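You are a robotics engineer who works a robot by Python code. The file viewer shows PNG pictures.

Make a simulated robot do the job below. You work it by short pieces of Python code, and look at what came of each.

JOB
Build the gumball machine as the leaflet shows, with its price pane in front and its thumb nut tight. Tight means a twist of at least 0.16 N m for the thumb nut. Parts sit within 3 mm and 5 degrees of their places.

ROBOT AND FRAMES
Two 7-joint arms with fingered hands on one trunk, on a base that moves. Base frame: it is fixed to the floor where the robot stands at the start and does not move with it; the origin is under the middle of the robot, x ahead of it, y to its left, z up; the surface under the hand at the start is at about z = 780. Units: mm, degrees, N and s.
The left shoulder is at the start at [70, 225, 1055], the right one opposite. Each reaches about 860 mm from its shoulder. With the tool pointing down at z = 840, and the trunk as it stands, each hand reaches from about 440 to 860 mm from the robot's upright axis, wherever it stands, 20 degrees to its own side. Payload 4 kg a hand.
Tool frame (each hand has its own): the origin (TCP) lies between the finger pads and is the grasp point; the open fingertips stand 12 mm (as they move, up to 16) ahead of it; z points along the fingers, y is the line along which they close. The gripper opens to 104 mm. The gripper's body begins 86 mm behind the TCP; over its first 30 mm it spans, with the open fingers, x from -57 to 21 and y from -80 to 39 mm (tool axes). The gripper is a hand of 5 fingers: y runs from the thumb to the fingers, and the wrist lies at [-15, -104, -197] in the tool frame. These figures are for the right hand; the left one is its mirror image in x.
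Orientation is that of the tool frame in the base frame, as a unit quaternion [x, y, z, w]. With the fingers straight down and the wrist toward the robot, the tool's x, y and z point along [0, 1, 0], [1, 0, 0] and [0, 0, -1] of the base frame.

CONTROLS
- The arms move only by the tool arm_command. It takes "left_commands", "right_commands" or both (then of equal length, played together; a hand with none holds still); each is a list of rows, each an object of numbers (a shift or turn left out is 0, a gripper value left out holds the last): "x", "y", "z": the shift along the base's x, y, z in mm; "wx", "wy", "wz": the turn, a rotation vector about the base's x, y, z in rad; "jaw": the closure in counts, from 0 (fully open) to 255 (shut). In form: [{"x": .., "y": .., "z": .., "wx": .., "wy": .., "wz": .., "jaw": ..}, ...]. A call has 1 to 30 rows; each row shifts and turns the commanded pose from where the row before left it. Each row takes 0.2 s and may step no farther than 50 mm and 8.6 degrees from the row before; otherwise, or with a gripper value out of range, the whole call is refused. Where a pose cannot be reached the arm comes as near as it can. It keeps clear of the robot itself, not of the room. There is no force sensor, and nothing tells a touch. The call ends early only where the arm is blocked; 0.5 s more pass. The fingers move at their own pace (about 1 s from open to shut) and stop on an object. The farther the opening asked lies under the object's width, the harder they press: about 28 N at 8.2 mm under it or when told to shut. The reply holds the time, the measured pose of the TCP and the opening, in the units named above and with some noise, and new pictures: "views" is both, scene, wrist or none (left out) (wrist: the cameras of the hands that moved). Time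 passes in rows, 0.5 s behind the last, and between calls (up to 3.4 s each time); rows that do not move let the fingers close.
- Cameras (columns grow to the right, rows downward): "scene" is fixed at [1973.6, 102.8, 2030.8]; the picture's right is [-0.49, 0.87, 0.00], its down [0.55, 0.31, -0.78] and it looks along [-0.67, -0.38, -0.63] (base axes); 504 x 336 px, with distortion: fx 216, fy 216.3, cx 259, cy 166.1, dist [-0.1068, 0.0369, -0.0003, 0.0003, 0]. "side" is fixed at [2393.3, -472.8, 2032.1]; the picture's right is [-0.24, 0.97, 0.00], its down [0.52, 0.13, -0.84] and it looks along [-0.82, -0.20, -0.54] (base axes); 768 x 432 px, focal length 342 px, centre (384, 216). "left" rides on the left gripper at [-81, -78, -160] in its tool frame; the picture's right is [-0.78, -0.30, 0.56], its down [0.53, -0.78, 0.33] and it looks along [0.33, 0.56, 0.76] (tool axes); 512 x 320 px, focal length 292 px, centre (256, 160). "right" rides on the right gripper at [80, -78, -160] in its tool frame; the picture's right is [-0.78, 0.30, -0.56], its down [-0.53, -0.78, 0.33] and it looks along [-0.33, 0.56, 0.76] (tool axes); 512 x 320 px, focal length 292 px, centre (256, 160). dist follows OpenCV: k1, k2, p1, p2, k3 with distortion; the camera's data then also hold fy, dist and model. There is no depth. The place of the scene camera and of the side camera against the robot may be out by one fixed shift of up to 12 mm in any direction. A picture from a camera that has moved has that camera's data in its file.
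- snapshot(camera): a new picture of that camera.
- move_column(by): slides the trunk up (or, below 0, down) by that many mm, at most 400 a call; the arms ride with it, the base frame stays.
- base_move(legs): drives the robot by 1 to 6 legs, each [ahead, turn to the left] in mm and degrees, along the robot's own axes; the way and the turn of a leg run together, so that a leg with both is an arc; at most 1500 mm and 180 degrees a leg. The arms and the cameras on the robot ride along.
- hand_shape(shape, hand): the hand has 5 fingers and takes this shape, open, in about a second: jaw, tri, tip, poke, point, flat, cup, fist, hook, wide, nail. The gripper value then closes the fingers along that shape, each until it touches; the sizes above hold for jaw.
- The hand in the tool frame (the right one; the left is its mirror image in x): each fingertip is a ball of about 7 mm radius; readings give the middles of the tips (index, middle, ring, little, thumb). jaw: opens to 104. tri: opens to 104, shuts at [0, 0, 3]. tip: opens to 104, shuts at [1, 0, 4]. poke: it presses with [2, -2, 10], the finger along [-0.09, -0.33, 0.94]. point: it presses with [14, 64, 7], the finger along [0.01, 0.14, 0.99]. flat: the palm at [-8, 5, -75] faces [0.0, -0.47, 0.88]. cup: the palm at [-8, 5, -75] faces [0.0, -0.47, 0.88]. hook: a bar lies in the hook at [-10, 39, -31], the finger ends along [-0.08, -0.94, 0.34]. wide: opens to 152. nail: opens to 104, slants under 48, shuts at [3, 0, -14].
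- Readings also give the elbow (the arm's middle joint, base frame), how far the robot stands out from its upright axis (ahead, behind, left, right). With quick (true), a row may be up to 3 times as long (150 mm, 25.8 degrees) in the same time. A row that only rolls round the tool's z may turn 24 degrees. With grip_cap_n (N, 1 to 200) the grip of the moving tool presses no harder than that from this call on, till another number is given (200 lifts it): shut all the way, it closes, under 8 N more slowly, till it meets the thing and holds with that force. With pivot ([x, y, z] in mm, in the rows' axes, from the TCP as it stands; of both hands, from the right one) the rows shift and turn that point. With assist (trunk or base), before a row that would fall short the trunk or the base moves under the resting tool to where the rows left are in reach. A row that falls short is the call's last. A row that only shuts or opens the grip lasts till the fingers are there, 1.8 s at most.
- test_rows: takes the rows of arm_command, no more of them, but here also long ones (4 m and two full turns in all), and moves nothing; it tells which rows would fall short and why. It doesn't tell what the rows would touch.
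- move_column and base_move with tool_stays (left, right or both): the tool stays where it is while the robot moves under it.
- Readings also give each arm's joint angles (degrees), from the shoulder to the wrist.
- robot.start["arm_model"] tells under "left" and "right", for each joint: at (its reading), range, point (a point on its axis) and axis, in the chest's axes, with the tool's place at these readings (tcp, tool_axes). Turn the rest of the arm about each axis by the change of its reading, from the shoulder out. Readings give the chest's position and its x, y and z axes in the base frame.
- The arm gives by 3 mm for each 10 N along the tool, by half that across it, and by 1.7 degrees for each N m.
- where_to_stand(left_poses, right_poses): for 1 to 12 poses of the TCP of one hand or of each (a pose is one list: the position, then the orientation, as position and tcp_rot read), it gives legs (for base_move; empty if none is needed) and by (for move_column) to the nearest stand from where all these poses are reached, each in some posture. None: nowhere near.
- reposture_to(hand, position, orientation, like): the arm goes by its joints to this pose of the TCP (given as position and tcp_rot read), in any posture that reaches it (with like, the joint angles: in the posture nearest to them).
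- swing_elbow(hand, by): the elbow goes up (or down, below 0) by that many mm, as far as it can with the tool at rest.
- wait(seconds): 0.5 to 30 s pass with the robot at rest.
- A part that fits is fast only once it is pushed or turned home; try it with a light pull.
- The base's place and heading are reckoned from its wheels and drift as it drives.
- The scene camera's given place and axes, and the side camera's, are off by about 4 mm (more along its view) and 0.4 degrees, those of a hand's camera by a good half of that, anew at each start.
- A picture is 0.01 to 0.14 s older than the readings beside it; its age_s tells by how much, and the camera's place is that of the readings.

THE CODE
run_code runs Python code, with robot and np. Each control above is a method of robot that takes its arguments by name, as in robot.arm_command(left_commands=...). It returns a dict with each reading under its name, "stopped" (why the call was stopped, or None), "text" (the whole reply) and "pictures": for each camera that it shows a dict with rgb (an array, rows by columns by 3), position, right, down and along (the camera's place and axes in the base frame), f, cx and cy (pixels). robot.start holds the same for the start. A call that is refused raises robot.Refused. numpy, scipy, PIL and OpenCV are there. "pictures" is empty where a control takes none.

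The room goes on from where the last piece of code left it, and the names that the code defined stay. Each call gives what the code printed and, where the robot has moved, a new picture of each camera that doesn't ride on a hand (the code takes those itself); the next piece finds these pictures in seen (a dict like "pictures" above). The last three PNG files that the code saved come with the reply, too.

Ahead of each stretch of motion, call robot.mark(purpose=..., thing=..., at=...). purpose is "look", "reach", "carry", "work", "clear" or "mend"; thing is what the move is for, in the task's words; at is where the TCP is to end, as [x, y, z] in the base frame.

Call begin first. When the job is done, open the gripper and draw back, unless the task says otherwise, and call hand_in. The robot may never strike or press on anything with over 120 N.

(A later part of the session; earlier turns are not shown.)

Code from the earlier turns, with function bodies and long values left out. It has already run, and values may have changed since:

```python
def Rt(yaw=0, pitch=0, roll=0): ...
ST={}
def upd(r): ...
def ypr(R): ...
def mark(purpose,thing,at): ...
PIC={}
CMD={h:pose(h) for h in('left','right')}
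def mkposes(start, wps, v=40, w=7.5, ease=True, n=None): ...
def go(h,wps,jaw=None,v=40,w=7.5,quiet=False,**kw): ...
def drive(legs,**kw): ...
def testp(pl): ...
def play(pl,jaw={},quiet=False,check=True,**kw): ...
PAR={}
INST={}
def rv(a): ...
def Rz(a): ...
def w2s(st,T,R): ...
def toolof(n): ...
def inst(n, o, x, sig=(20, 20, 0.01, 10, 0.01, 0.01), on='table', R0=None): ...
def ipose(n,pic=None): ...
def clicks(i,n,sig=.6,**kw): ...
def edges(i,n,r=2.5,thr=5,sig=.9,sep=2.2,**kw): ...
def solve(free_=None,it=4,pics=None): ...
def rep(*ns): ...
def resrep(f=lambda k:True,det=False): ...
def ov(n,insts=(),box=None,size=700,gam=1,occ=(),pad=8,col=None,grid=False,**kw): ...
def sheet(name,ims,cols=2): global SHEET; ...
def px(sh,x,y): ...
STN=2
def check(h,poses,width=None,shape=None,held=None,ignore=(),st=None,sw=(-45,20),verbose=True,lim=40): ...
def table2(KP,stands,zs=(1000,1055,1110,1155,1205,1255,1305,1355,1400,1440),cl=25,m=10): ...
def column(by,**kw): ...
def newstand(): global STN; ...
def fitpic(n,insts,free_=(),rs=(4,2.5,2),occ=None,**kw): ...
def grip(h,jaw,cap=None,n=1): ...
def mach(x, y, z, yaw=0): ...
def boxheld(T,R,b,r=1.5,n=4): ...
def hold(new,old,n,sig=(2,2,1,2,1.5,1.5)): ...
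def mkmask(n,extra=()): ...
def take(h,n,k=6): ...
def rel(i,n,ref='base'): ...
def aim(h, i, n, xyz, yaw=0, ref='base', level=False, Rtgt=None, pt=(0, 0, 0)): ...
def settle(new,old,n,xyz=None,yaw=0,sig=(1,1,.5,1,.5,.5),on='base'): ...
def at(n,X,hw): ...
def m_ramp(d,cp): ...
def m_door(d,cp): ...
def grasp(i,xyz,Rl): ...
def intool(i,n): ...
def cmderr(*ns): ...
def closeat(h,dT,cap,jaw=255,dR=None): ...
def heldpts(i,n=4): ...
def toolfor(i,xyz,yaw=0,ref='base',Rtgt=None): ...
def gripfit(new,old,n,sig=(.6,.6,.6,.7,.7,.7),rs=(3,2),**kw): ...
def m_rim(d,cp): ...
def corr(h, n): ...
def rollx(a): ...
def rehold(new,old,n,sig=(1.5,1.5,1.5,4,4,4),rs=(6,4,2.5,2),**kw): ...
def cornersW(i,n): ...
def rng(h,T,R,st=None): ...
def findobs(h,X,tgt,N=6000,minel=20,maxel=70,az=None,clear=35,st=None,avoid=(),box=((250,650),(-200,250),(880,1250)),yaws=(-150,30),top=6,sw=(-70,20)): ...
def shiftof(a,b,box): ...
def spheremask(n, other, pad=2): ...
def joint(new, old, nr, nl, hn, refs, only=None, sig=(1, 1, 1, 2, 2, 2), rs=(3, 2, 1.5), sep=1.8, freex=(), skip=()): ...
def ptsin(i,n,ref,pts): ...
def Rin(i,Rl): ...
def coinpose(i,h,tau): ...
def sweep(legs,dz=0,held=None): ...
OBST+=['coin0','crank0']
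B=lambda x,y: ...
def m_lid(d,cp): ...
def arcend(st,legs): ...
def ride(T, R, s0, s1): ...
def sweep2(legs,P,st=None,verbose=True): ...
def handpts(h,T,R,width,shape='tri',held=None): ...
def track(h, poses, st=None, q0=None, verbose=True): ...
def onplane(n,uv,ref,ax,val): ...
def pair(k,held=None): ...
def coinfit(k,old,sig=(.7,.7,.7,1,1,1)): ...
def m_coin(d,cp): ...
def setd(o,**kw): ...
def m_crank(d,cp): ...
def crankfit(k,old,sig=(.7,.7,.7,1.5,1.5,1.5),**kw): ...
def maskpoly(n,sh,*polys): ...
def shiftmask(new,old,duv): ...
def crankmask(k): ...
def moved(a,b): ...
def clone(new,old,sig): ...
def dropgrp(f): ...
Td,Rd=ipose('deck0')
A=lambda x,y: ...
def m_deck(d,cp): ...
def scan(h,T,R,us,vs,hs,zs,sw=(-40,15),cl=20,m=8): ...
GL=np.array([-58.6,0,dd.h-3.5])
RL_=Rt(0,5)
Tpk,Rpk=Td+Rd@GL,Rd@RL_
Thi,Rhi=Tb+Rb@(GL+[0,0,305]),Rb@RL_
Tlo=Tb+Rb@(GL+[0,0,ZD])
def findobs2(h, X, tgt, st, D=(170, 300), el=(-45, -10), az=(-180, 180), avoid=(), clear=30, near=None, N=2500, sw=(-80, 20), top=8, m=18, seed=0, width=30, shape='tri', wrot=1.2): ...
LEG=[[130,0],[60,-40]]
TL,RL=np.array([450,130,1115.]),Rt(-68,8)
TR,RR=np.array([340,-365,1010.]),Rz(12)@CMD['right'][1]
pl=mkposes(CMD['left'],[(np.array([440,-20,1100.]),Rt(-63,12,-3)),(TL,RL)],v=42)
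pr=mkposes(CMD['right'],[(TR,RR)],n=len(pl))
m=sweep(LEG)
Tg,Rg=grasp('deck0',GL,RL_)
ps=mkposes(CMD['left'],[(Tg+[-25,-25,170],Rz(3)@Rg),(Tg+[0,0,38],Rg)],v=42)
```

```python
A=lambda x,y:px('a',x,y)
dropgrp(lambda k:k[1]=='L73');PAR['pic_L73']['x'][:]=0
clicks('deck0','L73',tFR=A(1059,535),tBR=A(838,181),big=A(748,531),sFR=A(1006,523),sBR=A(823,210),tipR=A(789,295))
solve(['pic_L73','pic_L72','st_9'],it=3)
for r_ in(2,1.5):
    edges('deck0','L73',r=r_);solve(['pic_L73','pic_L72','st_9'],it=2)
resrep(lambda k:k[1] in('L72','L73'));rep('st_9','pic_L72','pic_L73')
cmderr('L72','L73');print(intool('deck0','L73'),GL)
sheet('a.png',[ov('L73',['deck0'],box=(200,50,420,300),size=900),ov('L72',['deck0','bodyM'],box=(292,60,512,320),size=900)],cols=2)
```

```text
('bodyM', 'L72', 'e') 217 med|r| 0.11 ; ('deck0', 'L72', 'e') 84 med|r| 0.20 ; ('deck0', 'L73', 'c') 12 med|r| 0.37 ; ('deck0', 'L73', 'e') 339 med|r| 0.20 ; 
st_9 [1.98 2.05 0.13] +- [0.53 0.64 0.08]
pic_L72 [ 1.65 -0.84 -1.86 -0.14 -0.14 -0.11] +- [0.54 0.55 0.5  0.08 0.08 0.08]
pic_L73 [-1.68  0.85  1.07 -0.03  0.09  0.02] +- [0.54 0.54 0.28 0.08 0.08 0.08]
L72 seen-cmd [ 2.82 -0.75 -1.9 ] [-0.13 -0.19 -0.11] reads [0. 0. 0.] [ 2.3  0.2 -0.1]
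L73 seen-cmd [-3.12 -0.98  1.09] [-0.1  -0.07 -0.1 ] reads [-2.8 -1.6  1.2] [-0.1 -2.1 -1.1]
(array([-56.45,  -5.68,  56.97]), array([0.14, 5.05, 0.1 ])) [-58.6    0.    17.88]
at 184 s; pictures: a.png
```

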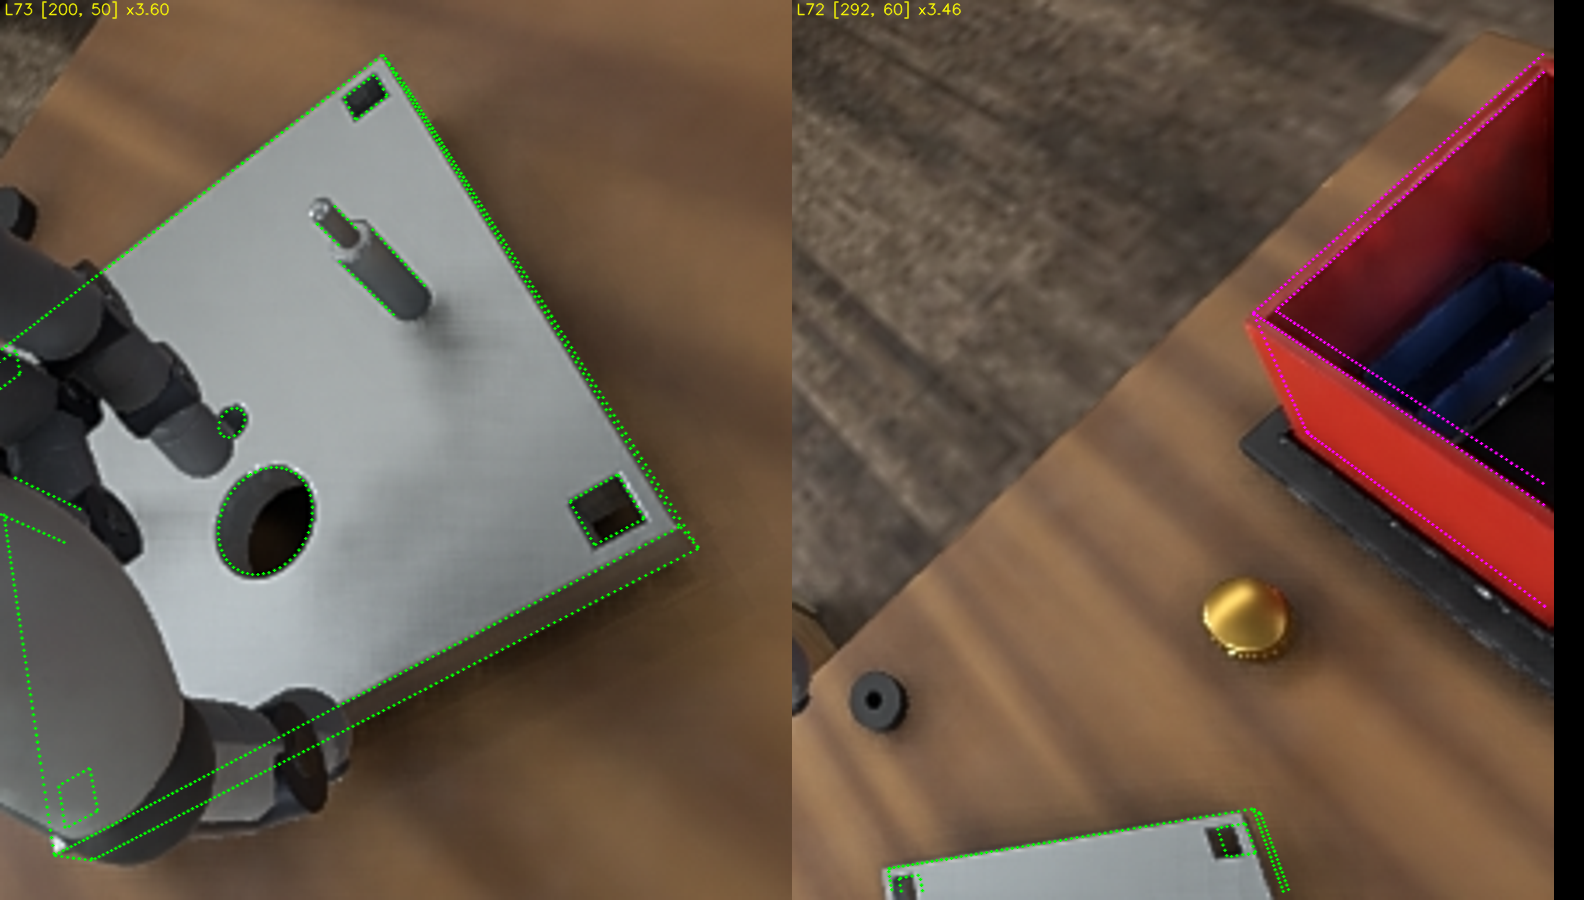

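```python
dropgrp(lambda k:k[1]=='L72');PAR['pic_L72']['x'][:]=0;solve(['pic_L73','st_9'],it=3)
for r_ in(2.5,2): edges('deck0','L72',r=r_);edges('bodyM','L72',r=r_,skip=('ob',));solve(['pic_L73','pic_L72','st_9'],it=2)
rep('st_9','pic_L72','pic_L73');resrep(lambda k:k[1] in('L72','L73'))
Tg,Rg=grasp('deck0',GL,RL_);Tg=Tg+corr('left','L73');print(Tg-CMD['left'][0])
go('left',[(Tg+[0,0,14],Rg)],v=14)
take('left','L74')
for r_ in(3,2,1.5): edges('deck0','L74',r=r_);solve(['pic_L74'],it=2)
resrep(lambda k:k[1]=='L74');cmderr('L74');print(intool('deck0','L74'),ST['left_fingertips'])
sheet('a.png',[ov('L74',['deck0'],box=(190,30,450,290),size=900)],cols=1)
```

```text
st_9 [0.31 2.51 0.2 ] +- [0.52 0.63 0.08]
pic_L72 [-0.1  -0.07  0.05 -0.03 -0.02 -0.02] +- [0.53 0.55 0.45 0.08 0.07 0.08]
pic_L73 [ 0.04  0.09  1.1  -0.04  0.07  0.01] +- [0.53 0.54 0.28 0.08 0.08 0.07]
('deck0', 'L73', 'c') 12 med|r| 0.37 ; ('deck0', 'L73', 'e') 339 med|r| 0.20 ; ('deck0', 'L72', 'e') 86 med|r| 0.12 ; ('bodyM', 'L72', 'e') 298 med|r| 0.14 ; 
[  6.09  -0.81 -39.12]
EXTRA {"left joints allow a turn about the tool's z of": [50.0, -50.0]}
left at [ 769.5 -116.8  810.2] ypr [-117.9    5.1    0.1] err [-1.8 -0.3 -0.7] [-0.2 -0.  -0.2] w 46.6 q [40, 48, -66, 51, 124, -60, -106] elb [ 629  135 1166] {'cam': 339, 'wrist': 333, 'fore': 335, 'leaf': 141} n 3 t 184.9
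('deck0', 'L74', 'e') 378 med|r| 0.23 ; 
L74 seen-cmd [-1.07 -1.09  0.36] [-0.19  0.02 -0.23] reads [-1.8 -0.3 -0.7] [-0.8  0.9 -0.9]
(array([-59.33,  -0.01,  31.11]), array([-0.24,  5.17,  0.07])) [[0.2, 30.2, 4.2], [9.4, -4.1, -47.1], [25.1, -6.6, -55.4], [36.8, -7.9, -60.7], [0.1, -31.5, 3.3]]
at 185 s; pictures: scene, side, a.png
```

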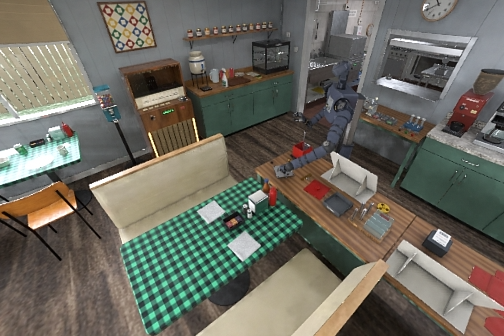

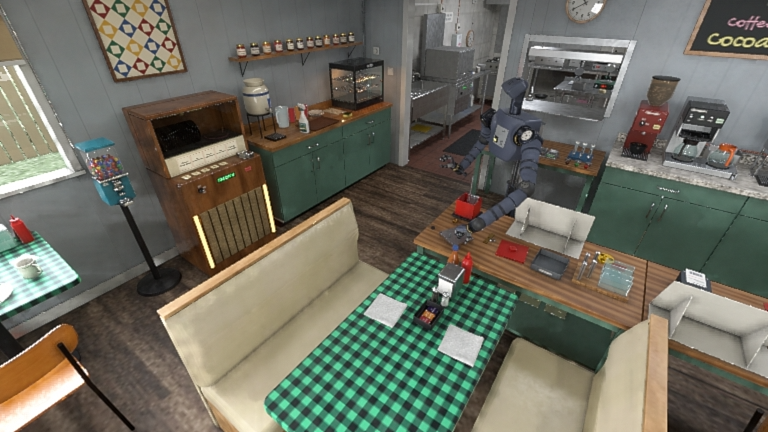

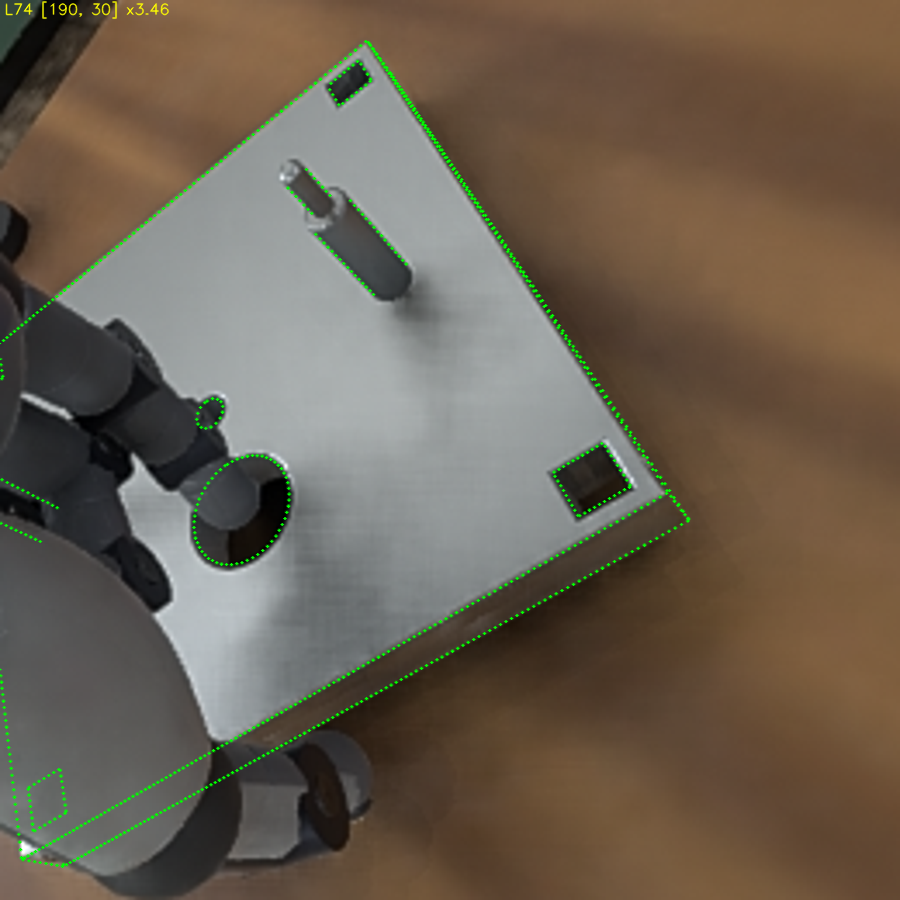

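```python
Tg,Rg=grasp('deck0',GL+[-.4,0,0],RL_);Tg=Tg+corr('left','L74');print(Tg-CMD['left'][0])
ps=mkposes(CMD['left'],[(Tg,Rg)],v=7);play({'left':ps},{'left':152})
take('left','L75')
for r_ in(3,2,1.5): edges('deck0','L75',r=r_);solve(['pic_L75'],it=2)
resrep(lambda k:k[1]=='L75');cmderr('L75');print(intool('deck0','L75'),ST['left_fingertips'])
sheet('a.png',[ov('L75',['deck0'],box=(180,20,440,280),size=900,gam=.7)],cols=1)
```

```text
[ -0.15  -0.29 -13.23]
EXTRA {"left joints allow a turn about the tool's z of": [30.0, -50.0]}
left at [ 771.2 -114.7  798.5] ypr [-117.9    5.1    0.1] err [0.1 2.1 0.9] [-0.2 -0.  -0.2] w 42.4 q [40, 46, -66, 47, 124, -60, -108] elb [ 625  125 1159] {'cam': 342, 'wrist': 336, 'fore': 328, 'leaf': 134} n 3 t 185.9
('deck0', 'L75', 'e') 379 med|r| 0.23 ; 
L75 seen-cmd [0.89 0.12 1.5 ] [-0.17 -0.03 -0.19] reads [0.1 2.1 0.9] [2.1 1.7 0.3]
(array([-60.98,   1.17,  19.02]), array([-0.2 ,  5.14,  0.1 ])) [[-1.0, 27.9, 3.7], [9.4, -4.1, -47.1], [25.1, -6.6, -55.4], [36.2, -7.5, -60.7], [0.0, -29.2, 2.8]]
at 186 s; pictures: scene, side, a.png
```

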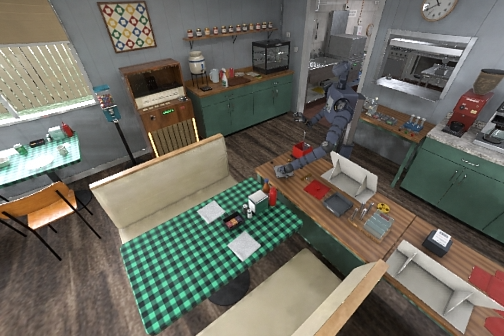

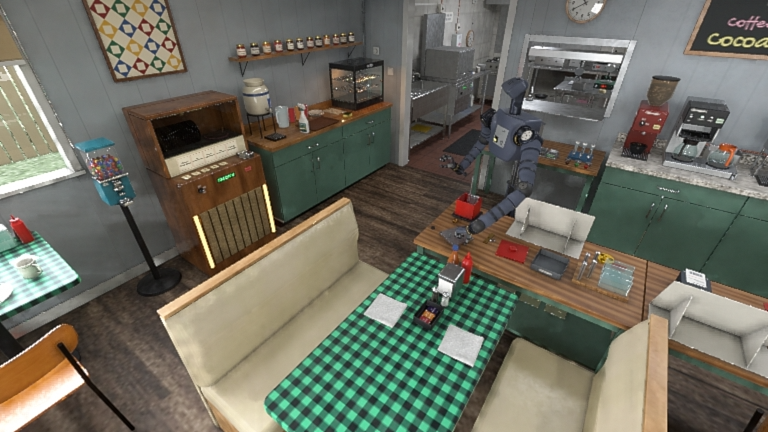

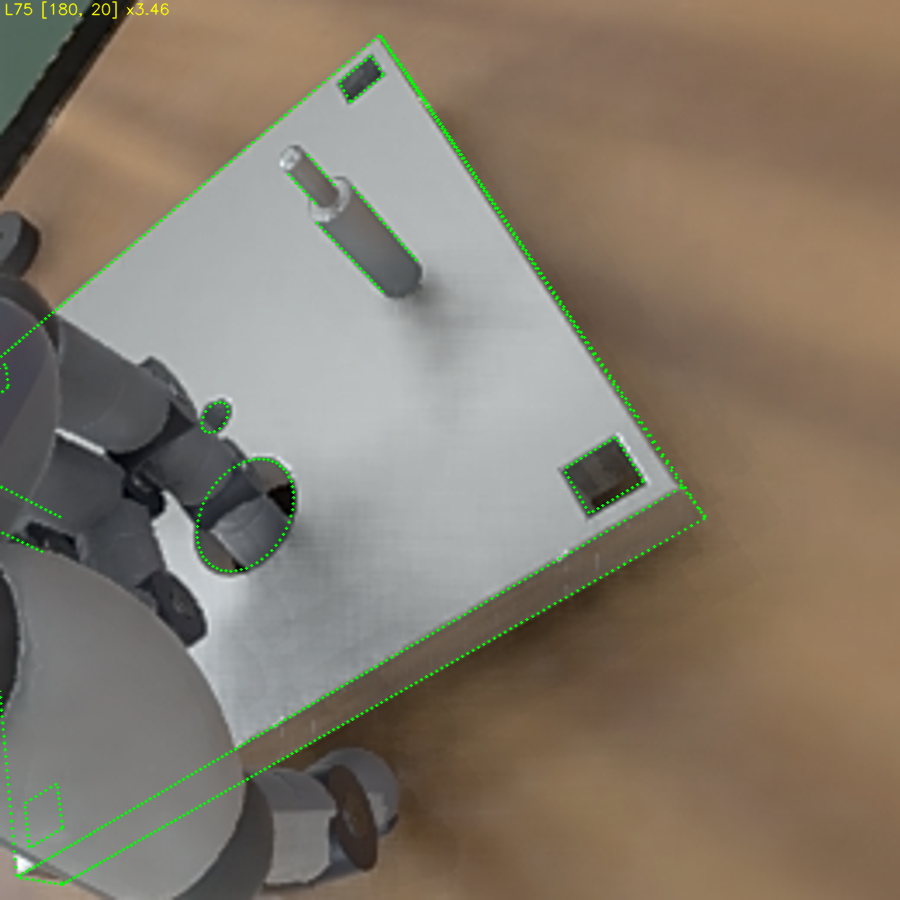

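```python
Rd_=w2s(STN,Td,Rd)[1]
closeat('left',Rd_@[1.8,-.9,-1.3],200)
take('left','L76')
clone('deck1','deck0',[3,3,.01,2,.01,.01])
for r_ in(3,2,1.5): edges('deck1','L76',r=r_);solve(['p_deck1'],it=2)
print(PAR['p_deck1']['x']-PAR['p_deck0']['x'],intool('deck1','L76'))
hold('deckH','deck1','L76',(1,1,1,2,2,2))
sheet('a.png',[ov('L76',['deck1'],box=(180,20,440,280),size=900,gam=.7)],cols=1)
```

```text
left w 25.3 [[0.2, 21.2, 4.4], [9.6, -4.1, -52.4], [24.5, -6.8, -60.2], [36.5, -7.0, -65.0], [-0.5, -19.7, 2.8]] t 187.6 None
[-0.05  1.32  0.    0.01  0.    0.  ] (array([-59.08,  -0.1 ,  16.25]), array([-0.21,  5.  ,  0.1 ]))
at 188 s; pictures: scene, side, a.png
```

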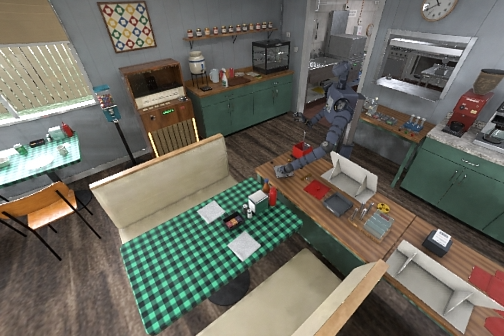

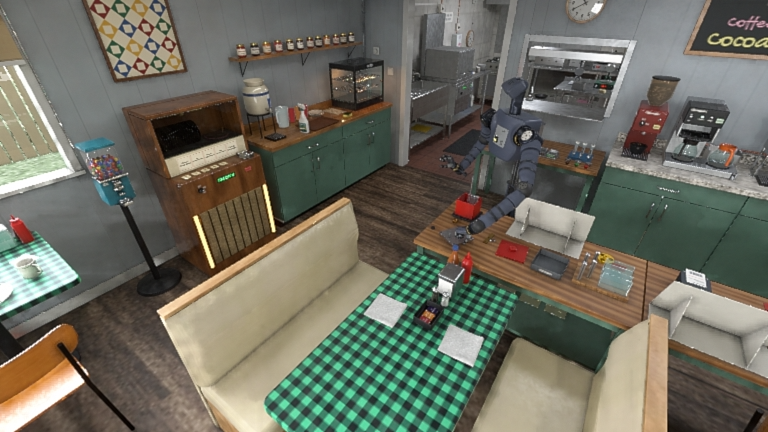

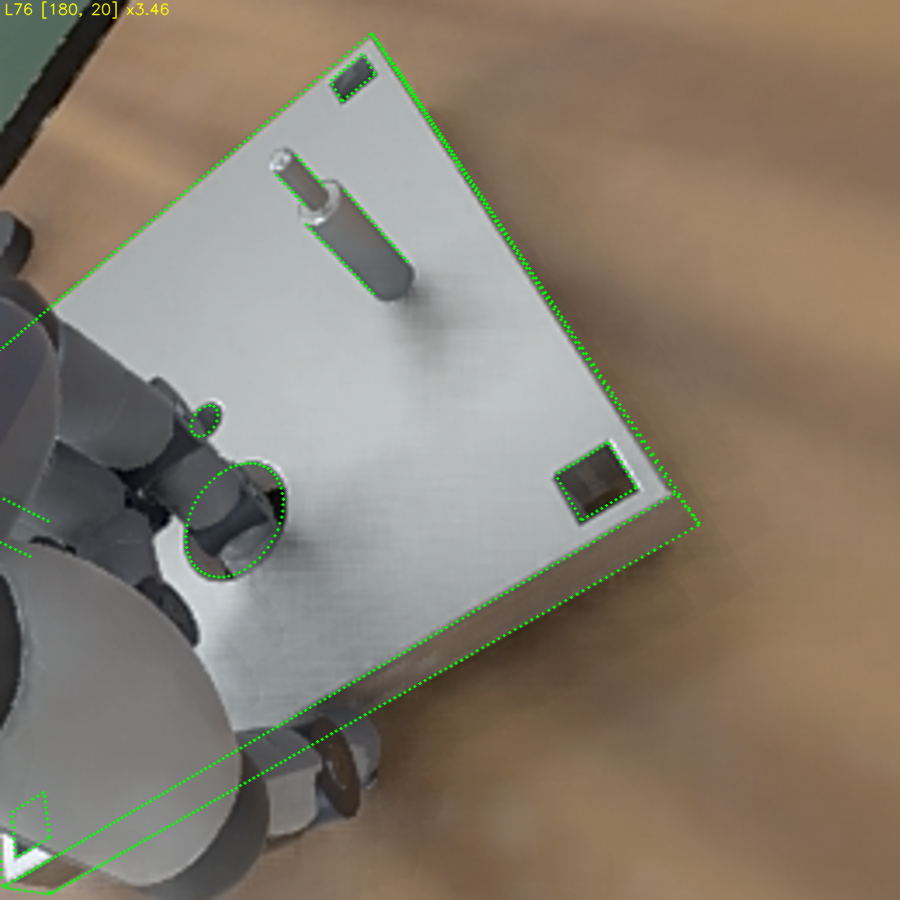

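```python
mark('carry','deck',w2s(STN,Tlo,Rhi)[0])
T,R=CMD['left'];go('left',[(T+[0,0,18],R)],v=8)
take('left','L77')
sheet('a.png',[ov('L77',['deckH'],box=(150,10,450,310),size=1000,gam=.7)],cols=1);print(ST['left_fingertips'])
```

```text
EXTRA {"left joints allow a turn about the tool's z of": [50.0, -50.0]}
left at [ 771.8 -117.2  813.6] ypr [-117.9    4.6    0.1] err [ 2.3  0.8 -0.7] [ 0.3 -0.3 -0.2] w 24.7 q [40, 48, -66, 52, 122, -60, -104] elb [ 625  134 1166] {'cam': 339, 'wrist': 335, 'fore': 334, 'leaf': 138} n 4 t 188.8
[[0.2, 21.2, 4.4], [9.3, -2.1, -58.5], [24.8, -4.1, -65.5], [36.9, -5.6, -70.3], [0.5, -18.5, 1.6]]
at 189 s; pictures: scene, side, a.png
```

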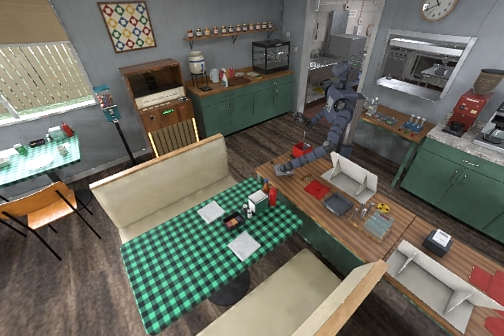

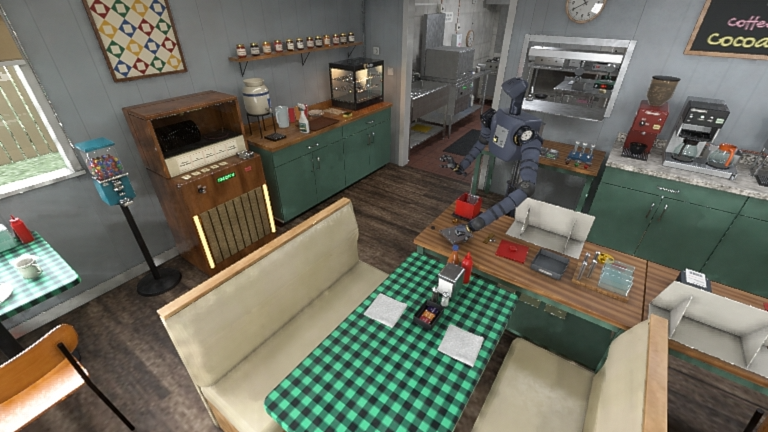

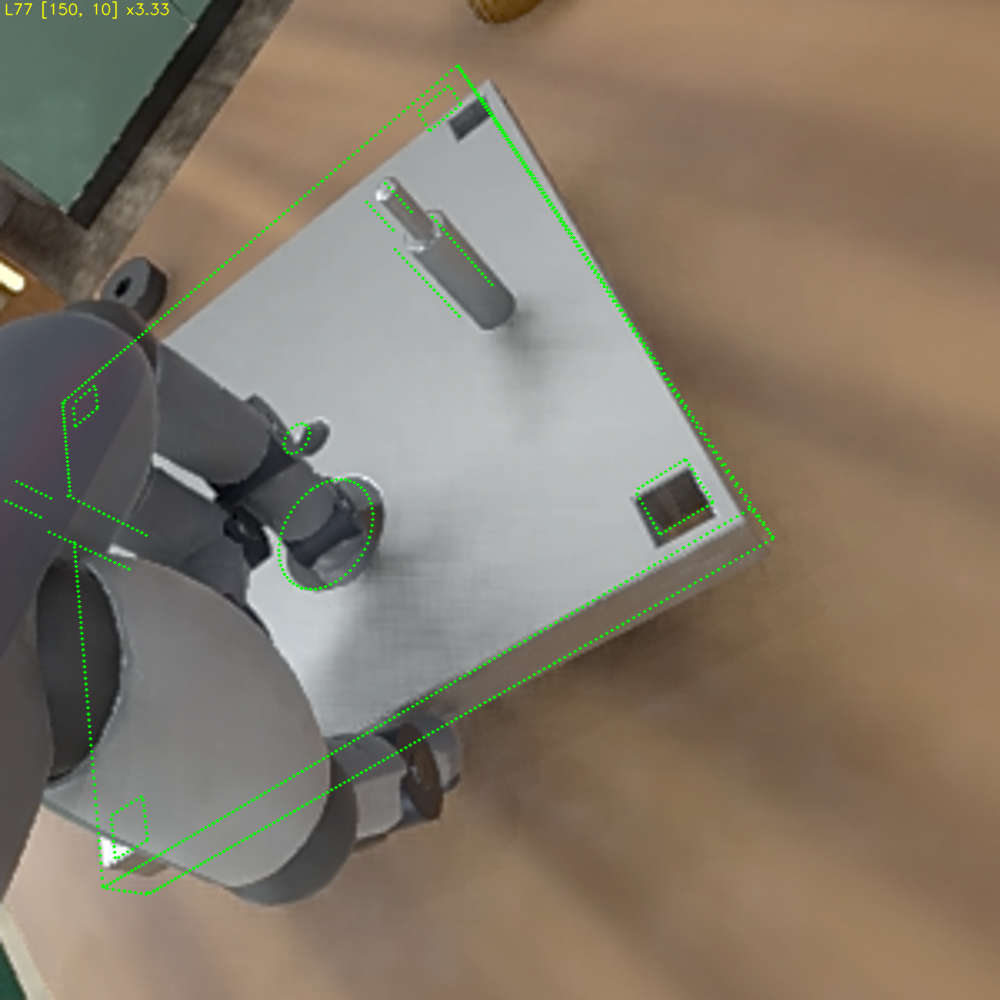

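```python
A=lambda x,y:px('a',x,y)
hold('deckH2','deckH','L77',(4,4,4,8,8,8))
clicks('deckH2','L77',tFR=A(745,519),tBR=A(491,80),sFR=A(673,508),sBR=A(468,118),tipR=A(386,190))
solve(['p_deckH2'],it=4)
for r_ in(2.5,2,1.5): edges('deckH2','L77',r=r_);solve(['p_deckH2'],it=2)
resrep(lambda k:k[0]=='deckH2');print(intool('deckH2','L77'),rel('deckH2','L77','deck0'))
print(ptsin('deckH2','L77','deck0',[(57,57,0),(57,-57,0),(-57,57,0),(-57,-57,0),(75,75,8.5),(75,-75,8.5)]))
sheet('a.png',[ov('L77',['deckH2'],box=(150,10,450,310),size=1000,gam=.7)],cols=1)
```

```text
('deckH2', 'L77', 'c') 10 med|r| 0.48 ; ('deckH2', 'L77', 'e') 341 med|r| 0.29 ; 
(array([-60.67,  -0.71,  18.17]), array([2.1 , 7.74, 0.24])) (array([-0.8 , -0.69, 12.29]), array([-2.31,  3.09, -0.19]))
[[ 58.35  53.97   9.02]
 [ 53.78 -59.94   9.41]
 [-55.39  58.55  15.17]
 [-59.96 -55.35  15.55]
 [ 77.49  71.24  16.48]
 [ 71.48 -78.64  16.99]]
at 189 s; pictures: a.png
```

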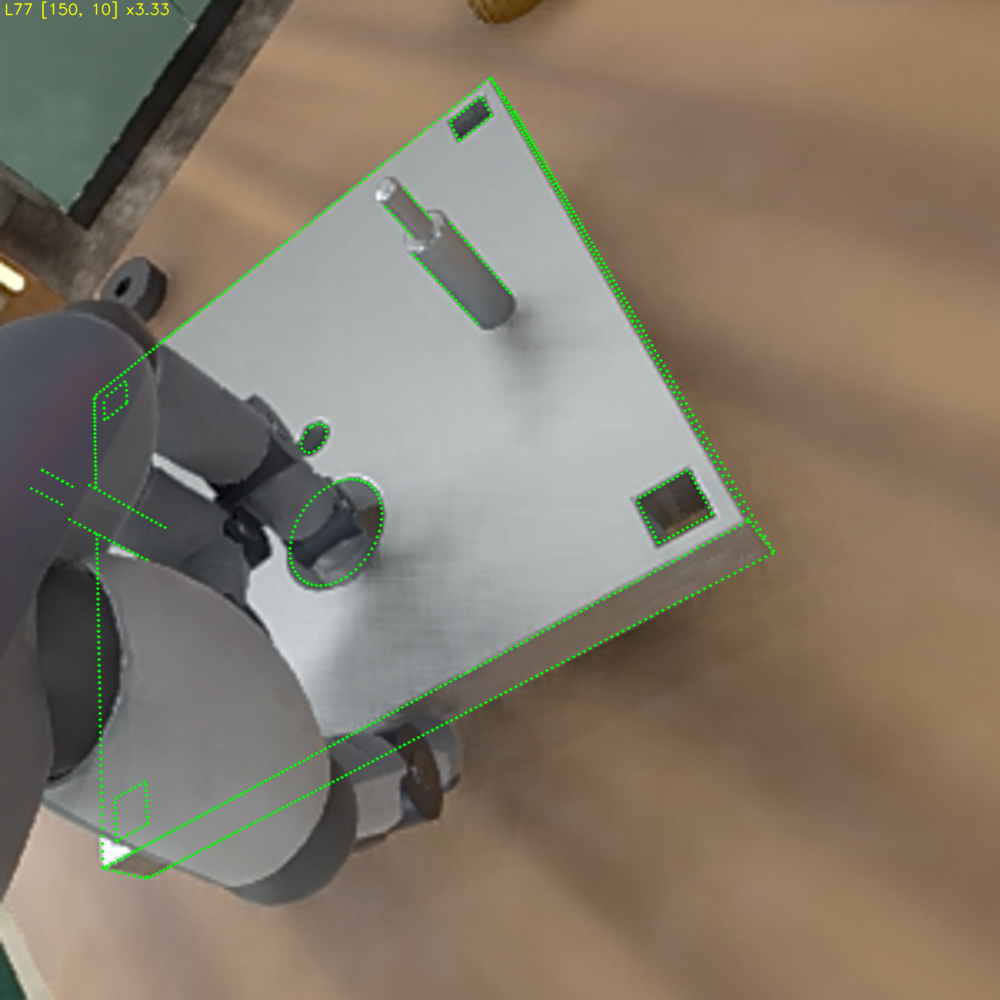

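```python
OBST.remove('deck0');hp=heldpts('deckH2')
T,R=CMD['left']
go('left',[(T+[-4,-3,40],Rt(-116,7)),(np.array([745,-130,900.]),Rt(-110,7.7))],v=26,w=5)
take('left','L78')
def deckfit(new,old,n,sig=(1.5,1.5,1.5,3,3,3),rs=(3,2,1.5)):
    x=PAR['p_'+old]['x'];Ri=Rz(x[3])@rv([x[4],x[5],0])@INST[old]['R0'];inst(new,INST[old]['o'],[*x[:3],0,0,0],sig,on='tool',R0=Ri)
    for r_ in rs: edges(new,n,r=r_);solve(['p_'+new],it=2)
    resrep(lambda k:k[0]==new);print('TCP in part',intool(new,n),ST[PIC[n]['hand']+'_gripper_width'],PIC[n]['tips'][0],PIC[n]['tips'][4])
deckfit('deckH3','deckH2','L78')
sheet('a.png',[ov('L78',['deckH3'],box=(150,10,450,310),size=800,gam=.7)],cols=1)
```

```text
EXTRA {"left joints allow a turn about the tool's z of": [120.0, -30.0]}
left at [ 744.7 -130.7  899.1] ypr [-110.2    7.5   -0.1] err [-0.3 -0.7 -0.9] [ 0.2 -0.  -0.2] w 24.5 q [40, 62, -66, 79, 122, -49, -85] elb [ 623  202 1217] {'cam': 301, 'wrist': 305, 'fore': 345, 'leaf': 174} n 5 t 190.2
('deckH3', 'L78', 'e') 113 med|r| 0.67 ; 
TCP in part (array([-60.13,  -1.44,  18.47]), array([2.24, 7.25, 0.45])) 24.5 [0.2, 21.2, 4.4] [-2.8, -19.0, 2.3]
at 190 s; pictures: scene, side, a.png
```

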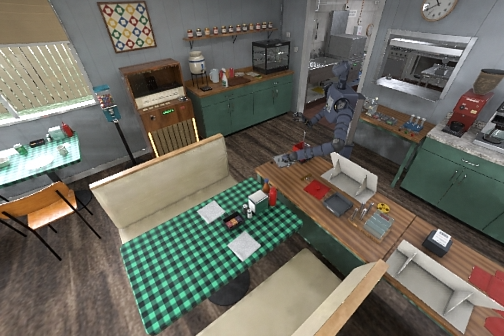

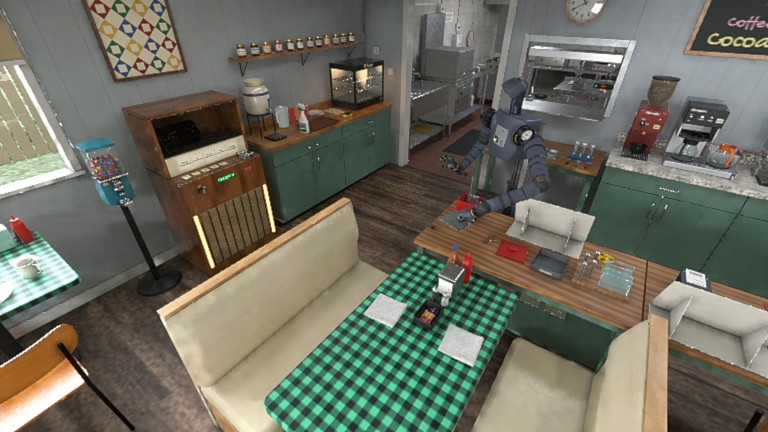

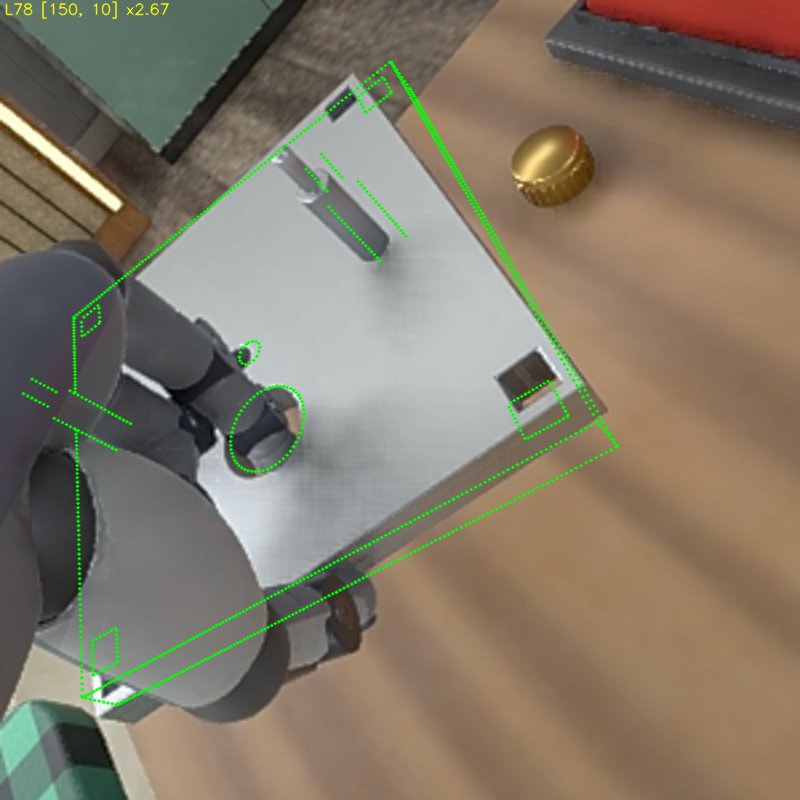

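```python
A=lambda x,y:px('a',x,y)
def deckclick(new,old,n,sig=(4,4,4,8,8,8),**kw):
    x=PAR['p_'+old]['x'];Ri=Rz(x[3])@rv([x[4],x[5],0])@INST[old]['R0'];dropgrp(lambda k:k[0]==new);inst(new,INST[old]['o'],[*x[:3],0,0,0],sig,on='tool',R0=Ri)
    clicks(new,n,**kw);solve(['p_'+new],it=4)
    for r_ in(2.5,2,1.5): edges(new,n,r=r_);solve(['p_'+new],it=2)
    resrep(lambda k:k[0]==new);print('TCP in part',intool(new,n),ST[PIC[n]['hand']+'_gripper_width'],PIC[n]['tips'][0],PIC[n]['tips'][4])
    T,R=ipose(new,n);Tt,Rt_=toolof(n);print('tips in part',[(R.T@(Tt+Rt_@np.array(PIC[n]['tips'][j])-T)).round(1) for j in(0,4)],'world tilt',rel(new,n)[1].round(1))
deckclick('deckH3','deckH2','L78',tFR=A(582,385),tBR=A(352,73),sFR=A(529,378),sBR=A(343,106),tipR=A(281,157),tFL=A(96,712))
for i,n in(('deckH','L76'),('deckH2','L77')):
    T,R=ipose(i,n);Tt,Rt_=toolof(n);print(n,[(R.T@(Tt+Rt_@np.array(PIC[n]['tips'][j])-T)).round(1) for j in(0,4)])
sheet('a.png',[ov('L78',['deckH3'],box=(150,10,450,310),size=900,gam=.7)],cols=1)
```

```text
('deckH3', 'L78', 'c') 12 med|r| 0.79 ; ('deckH3', 'L78', 'e') 330 med|r| 0.27 ; 
TCP in part (array([-61.19,  -0.33,  18.71]), array([-3.14,  7.56,  2.15])) 24.5 [0.2, 21.2, 4.4] [-2.8, -19.0, 2.3]
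tips in part [array([-39.6,  -1.1,  17.1]), array([-79.8,  -2. ,  13.8])] world tilt [-105.6    0.2   -2.2]
L76 [array([-37.6,   0. ,  13.7]), array([-78.5,  -0.5,  11.7])]
L77 [array([-39.1,   0.3,  16.7]), array([-78.8,  -0.9,  14.1])]
at 190 s; pictures: a.png
```

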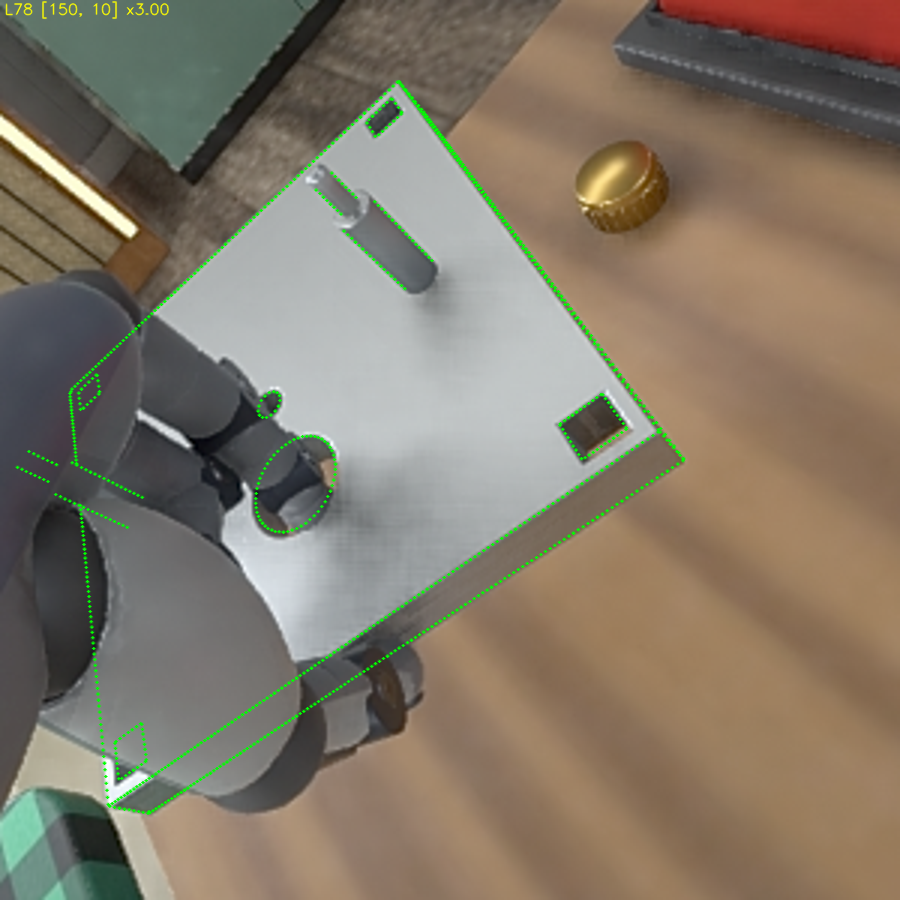

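```python
upd(robot.wait(seconds=2));take('left','L79')
def tipsin(i,n):
    T,R=ipose(i,n);Tt,Rt_=toolof(n);print('tips in part',[(R.T@(Tt+Rt_@np.array(PIC[n]['tips'][j])-T)).round(1) for j in(0,4)],'world tilt',rel(i,n)[1].round(1))
deckfit('deckH4','deckH3','L79',rs=(5,3,2,1.5));tipsin('deckH4','L79')
sheet('a.png',[ov('L79',['deckH4'],box=(150,10,450,310),size=900,gam=.7)],cols=1)
```

```text
('deckH4', 'L79', 'e') 156 med|r| 0.62 ; 
TCP in part (array([-60.66,   1.48,  20.23]), array([-3.61,  6.48,  3.41])) 24.5 [0.2, 21.2, 4.4] [2.2, -19.2, 1.9]
tips in part [array([-39.1,   0.6,  18.3]), array([-79.4,   5. ,  16.3])] world tilt [-105.3   -0.8   -3.5]
at 192 s; pictures: scene, side, a.png
```

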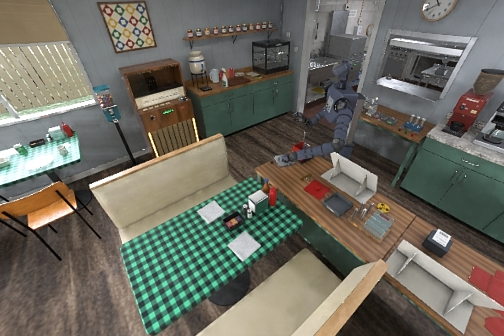

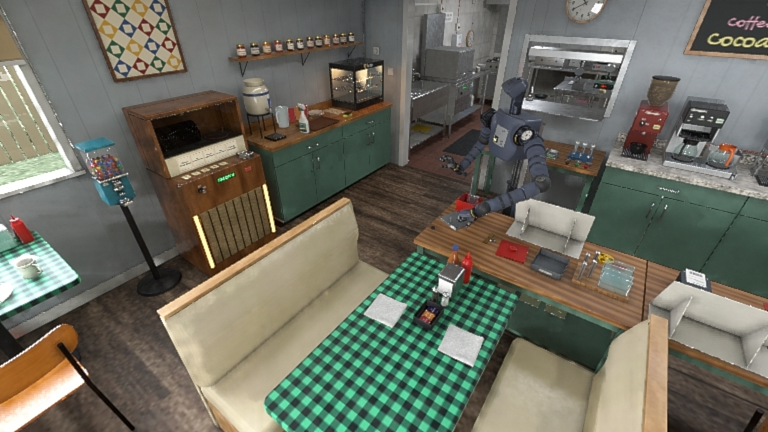

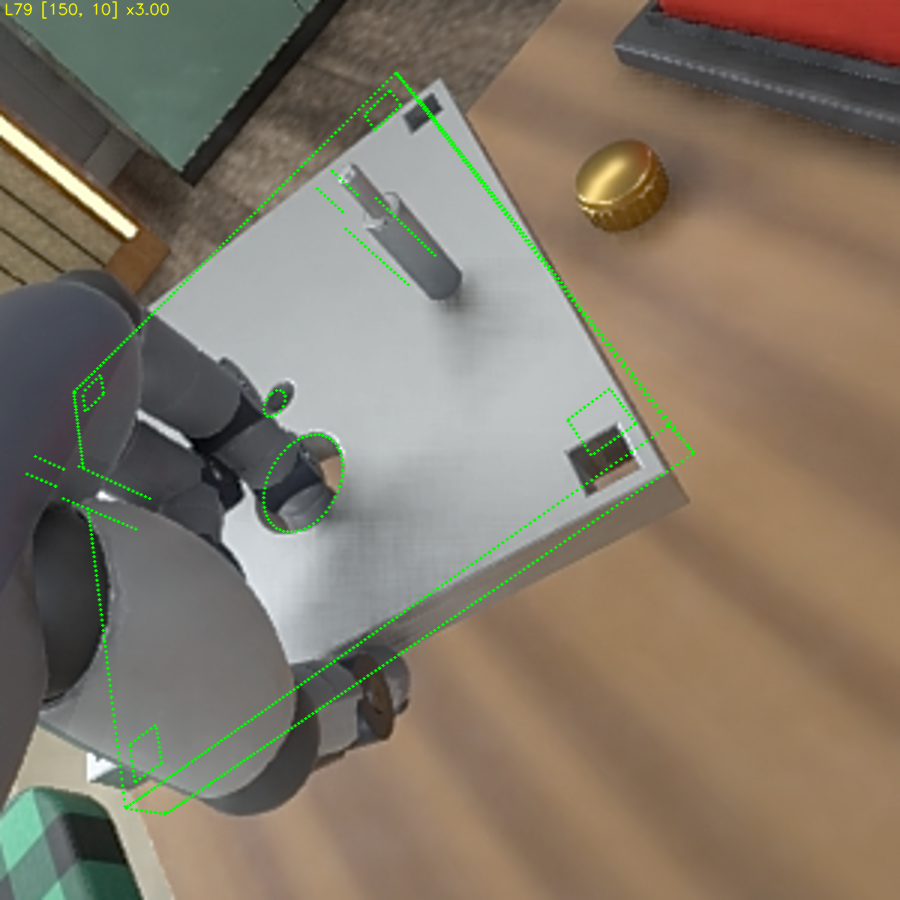

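```python
A=lambda x,y:px('a',x,y)
deckclick('deckH4','deckH3','L79',tFR=A(663,470),tBR=A(440,80),sFR=A(604,461),sBR=A(422,113),tipR=A(346,176),tFL=A(88,779))
print(robot.snapshot(camera='left')['text'][:400])
```

```text
('deckH4', 'L79', 'c') 12 med|r| 0.25 ; ('deckH4', 'L79', 'e') 322 med|r| 0.27 ; 
TCP in part (array([-61.44,  -1.92,  18.61]), array([ 2.15,  8.15, -0.38])) 24.5 [0.2, 21.2, 4.4] [2.2, -19.2, 1.9]
tips in part [array([-39.9,  -0.9,  17.3]), array([-80.2,  -0.4,  14. ])] world tilt [-110.6    0.7    0.3]
taken
at 192 s; pictures: none, as the robot has not moved
```

```python
for k in(80,81):
    upd(robot.wait(seconds=.6));take('left','L%d'%k,2);print(ST['time_s'],ST['left_fingertips'][0],ST['left_fingertips'][4],shiftof('L79','L%d'%k,(280,30,310,60)),shiftof('L79','L%d'%k,(335,145,385,185)))
```

```text
192.8 [0.2, 21.2, 4.4] [2.2, -19.2, 1.9] [0.02 0.  ] [-0.01 -0.01]
193.4 [0.2, 21.2, 4.4] [1.2, -19.2, 1.7] [-3.36  0.78] [-0.81 -3.39]
at 193 s; pictures: scene, side
```

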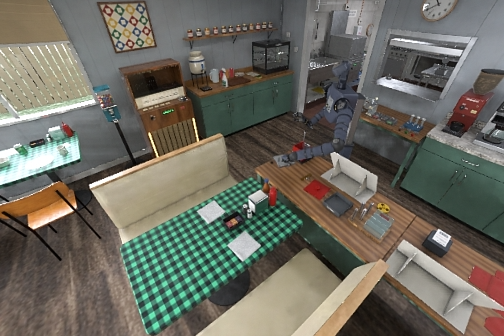

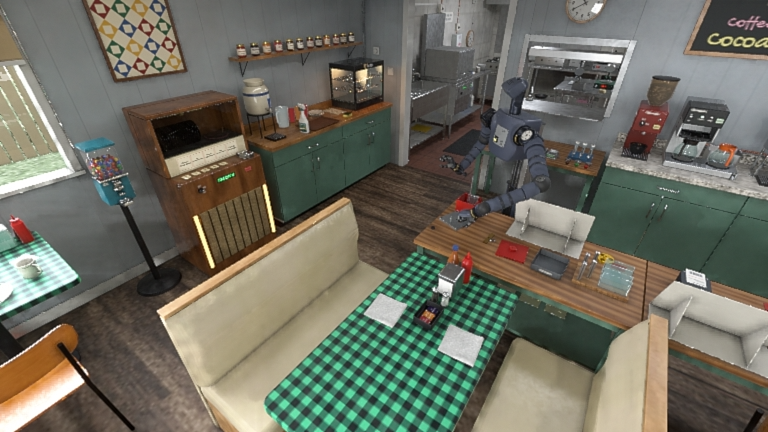

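```python
hp=heldpts('deckH4');LEG=[[-60,25],[-170,0]]
Tc,Rc=np.array([655,-175,1122.]),Rt(-80,8)
ps=mkposes(CMD['left'],[(np.array([715,-140,1010.]),Rt(-97,8)),(Tc,Rc)],v=30,w=5)
check('left',ps,shape='tip',held=hp,sw=(-30,20));print(len(ps))
sweep2(LEG,{'l':handpts('left',Tc,Rc,30,'tip',hp)})
play({'left':ps});take('left','L82')
sheet('a.png',[ov('L82',['deckH4'],box=(150,10,450,310),size=900,gam=.7)],cols=1)
sweep(LEG,held={'left':hp})
```

```text
check 10 {}
10
sweep ends [-55. -20.] -13.2 {'l-leaf': 53}
EXTRA {"left joints allow a turn about the tool's z of": [200.0, -130.0]}
left at [ 655.8 -171.6 1121.8] ypr [-80.    8.1  -0.2] err [ 0.8  3.4 -0.2] [-0.1  0.2  0. ] w 24.5 q [54, 82, -60, 130, 77, -44, 8] elb [ 604  266 1314] {'cam': 225, 'wrist': 226, 'fore': 284, 'leaf': 245} n 10 t 195.7
sweep ends [-55. -21.] -13.2 {'left held-leaf': 53, 'left hand-leaf': 58}
at 196 s; pictures: scene, side, a.png
```

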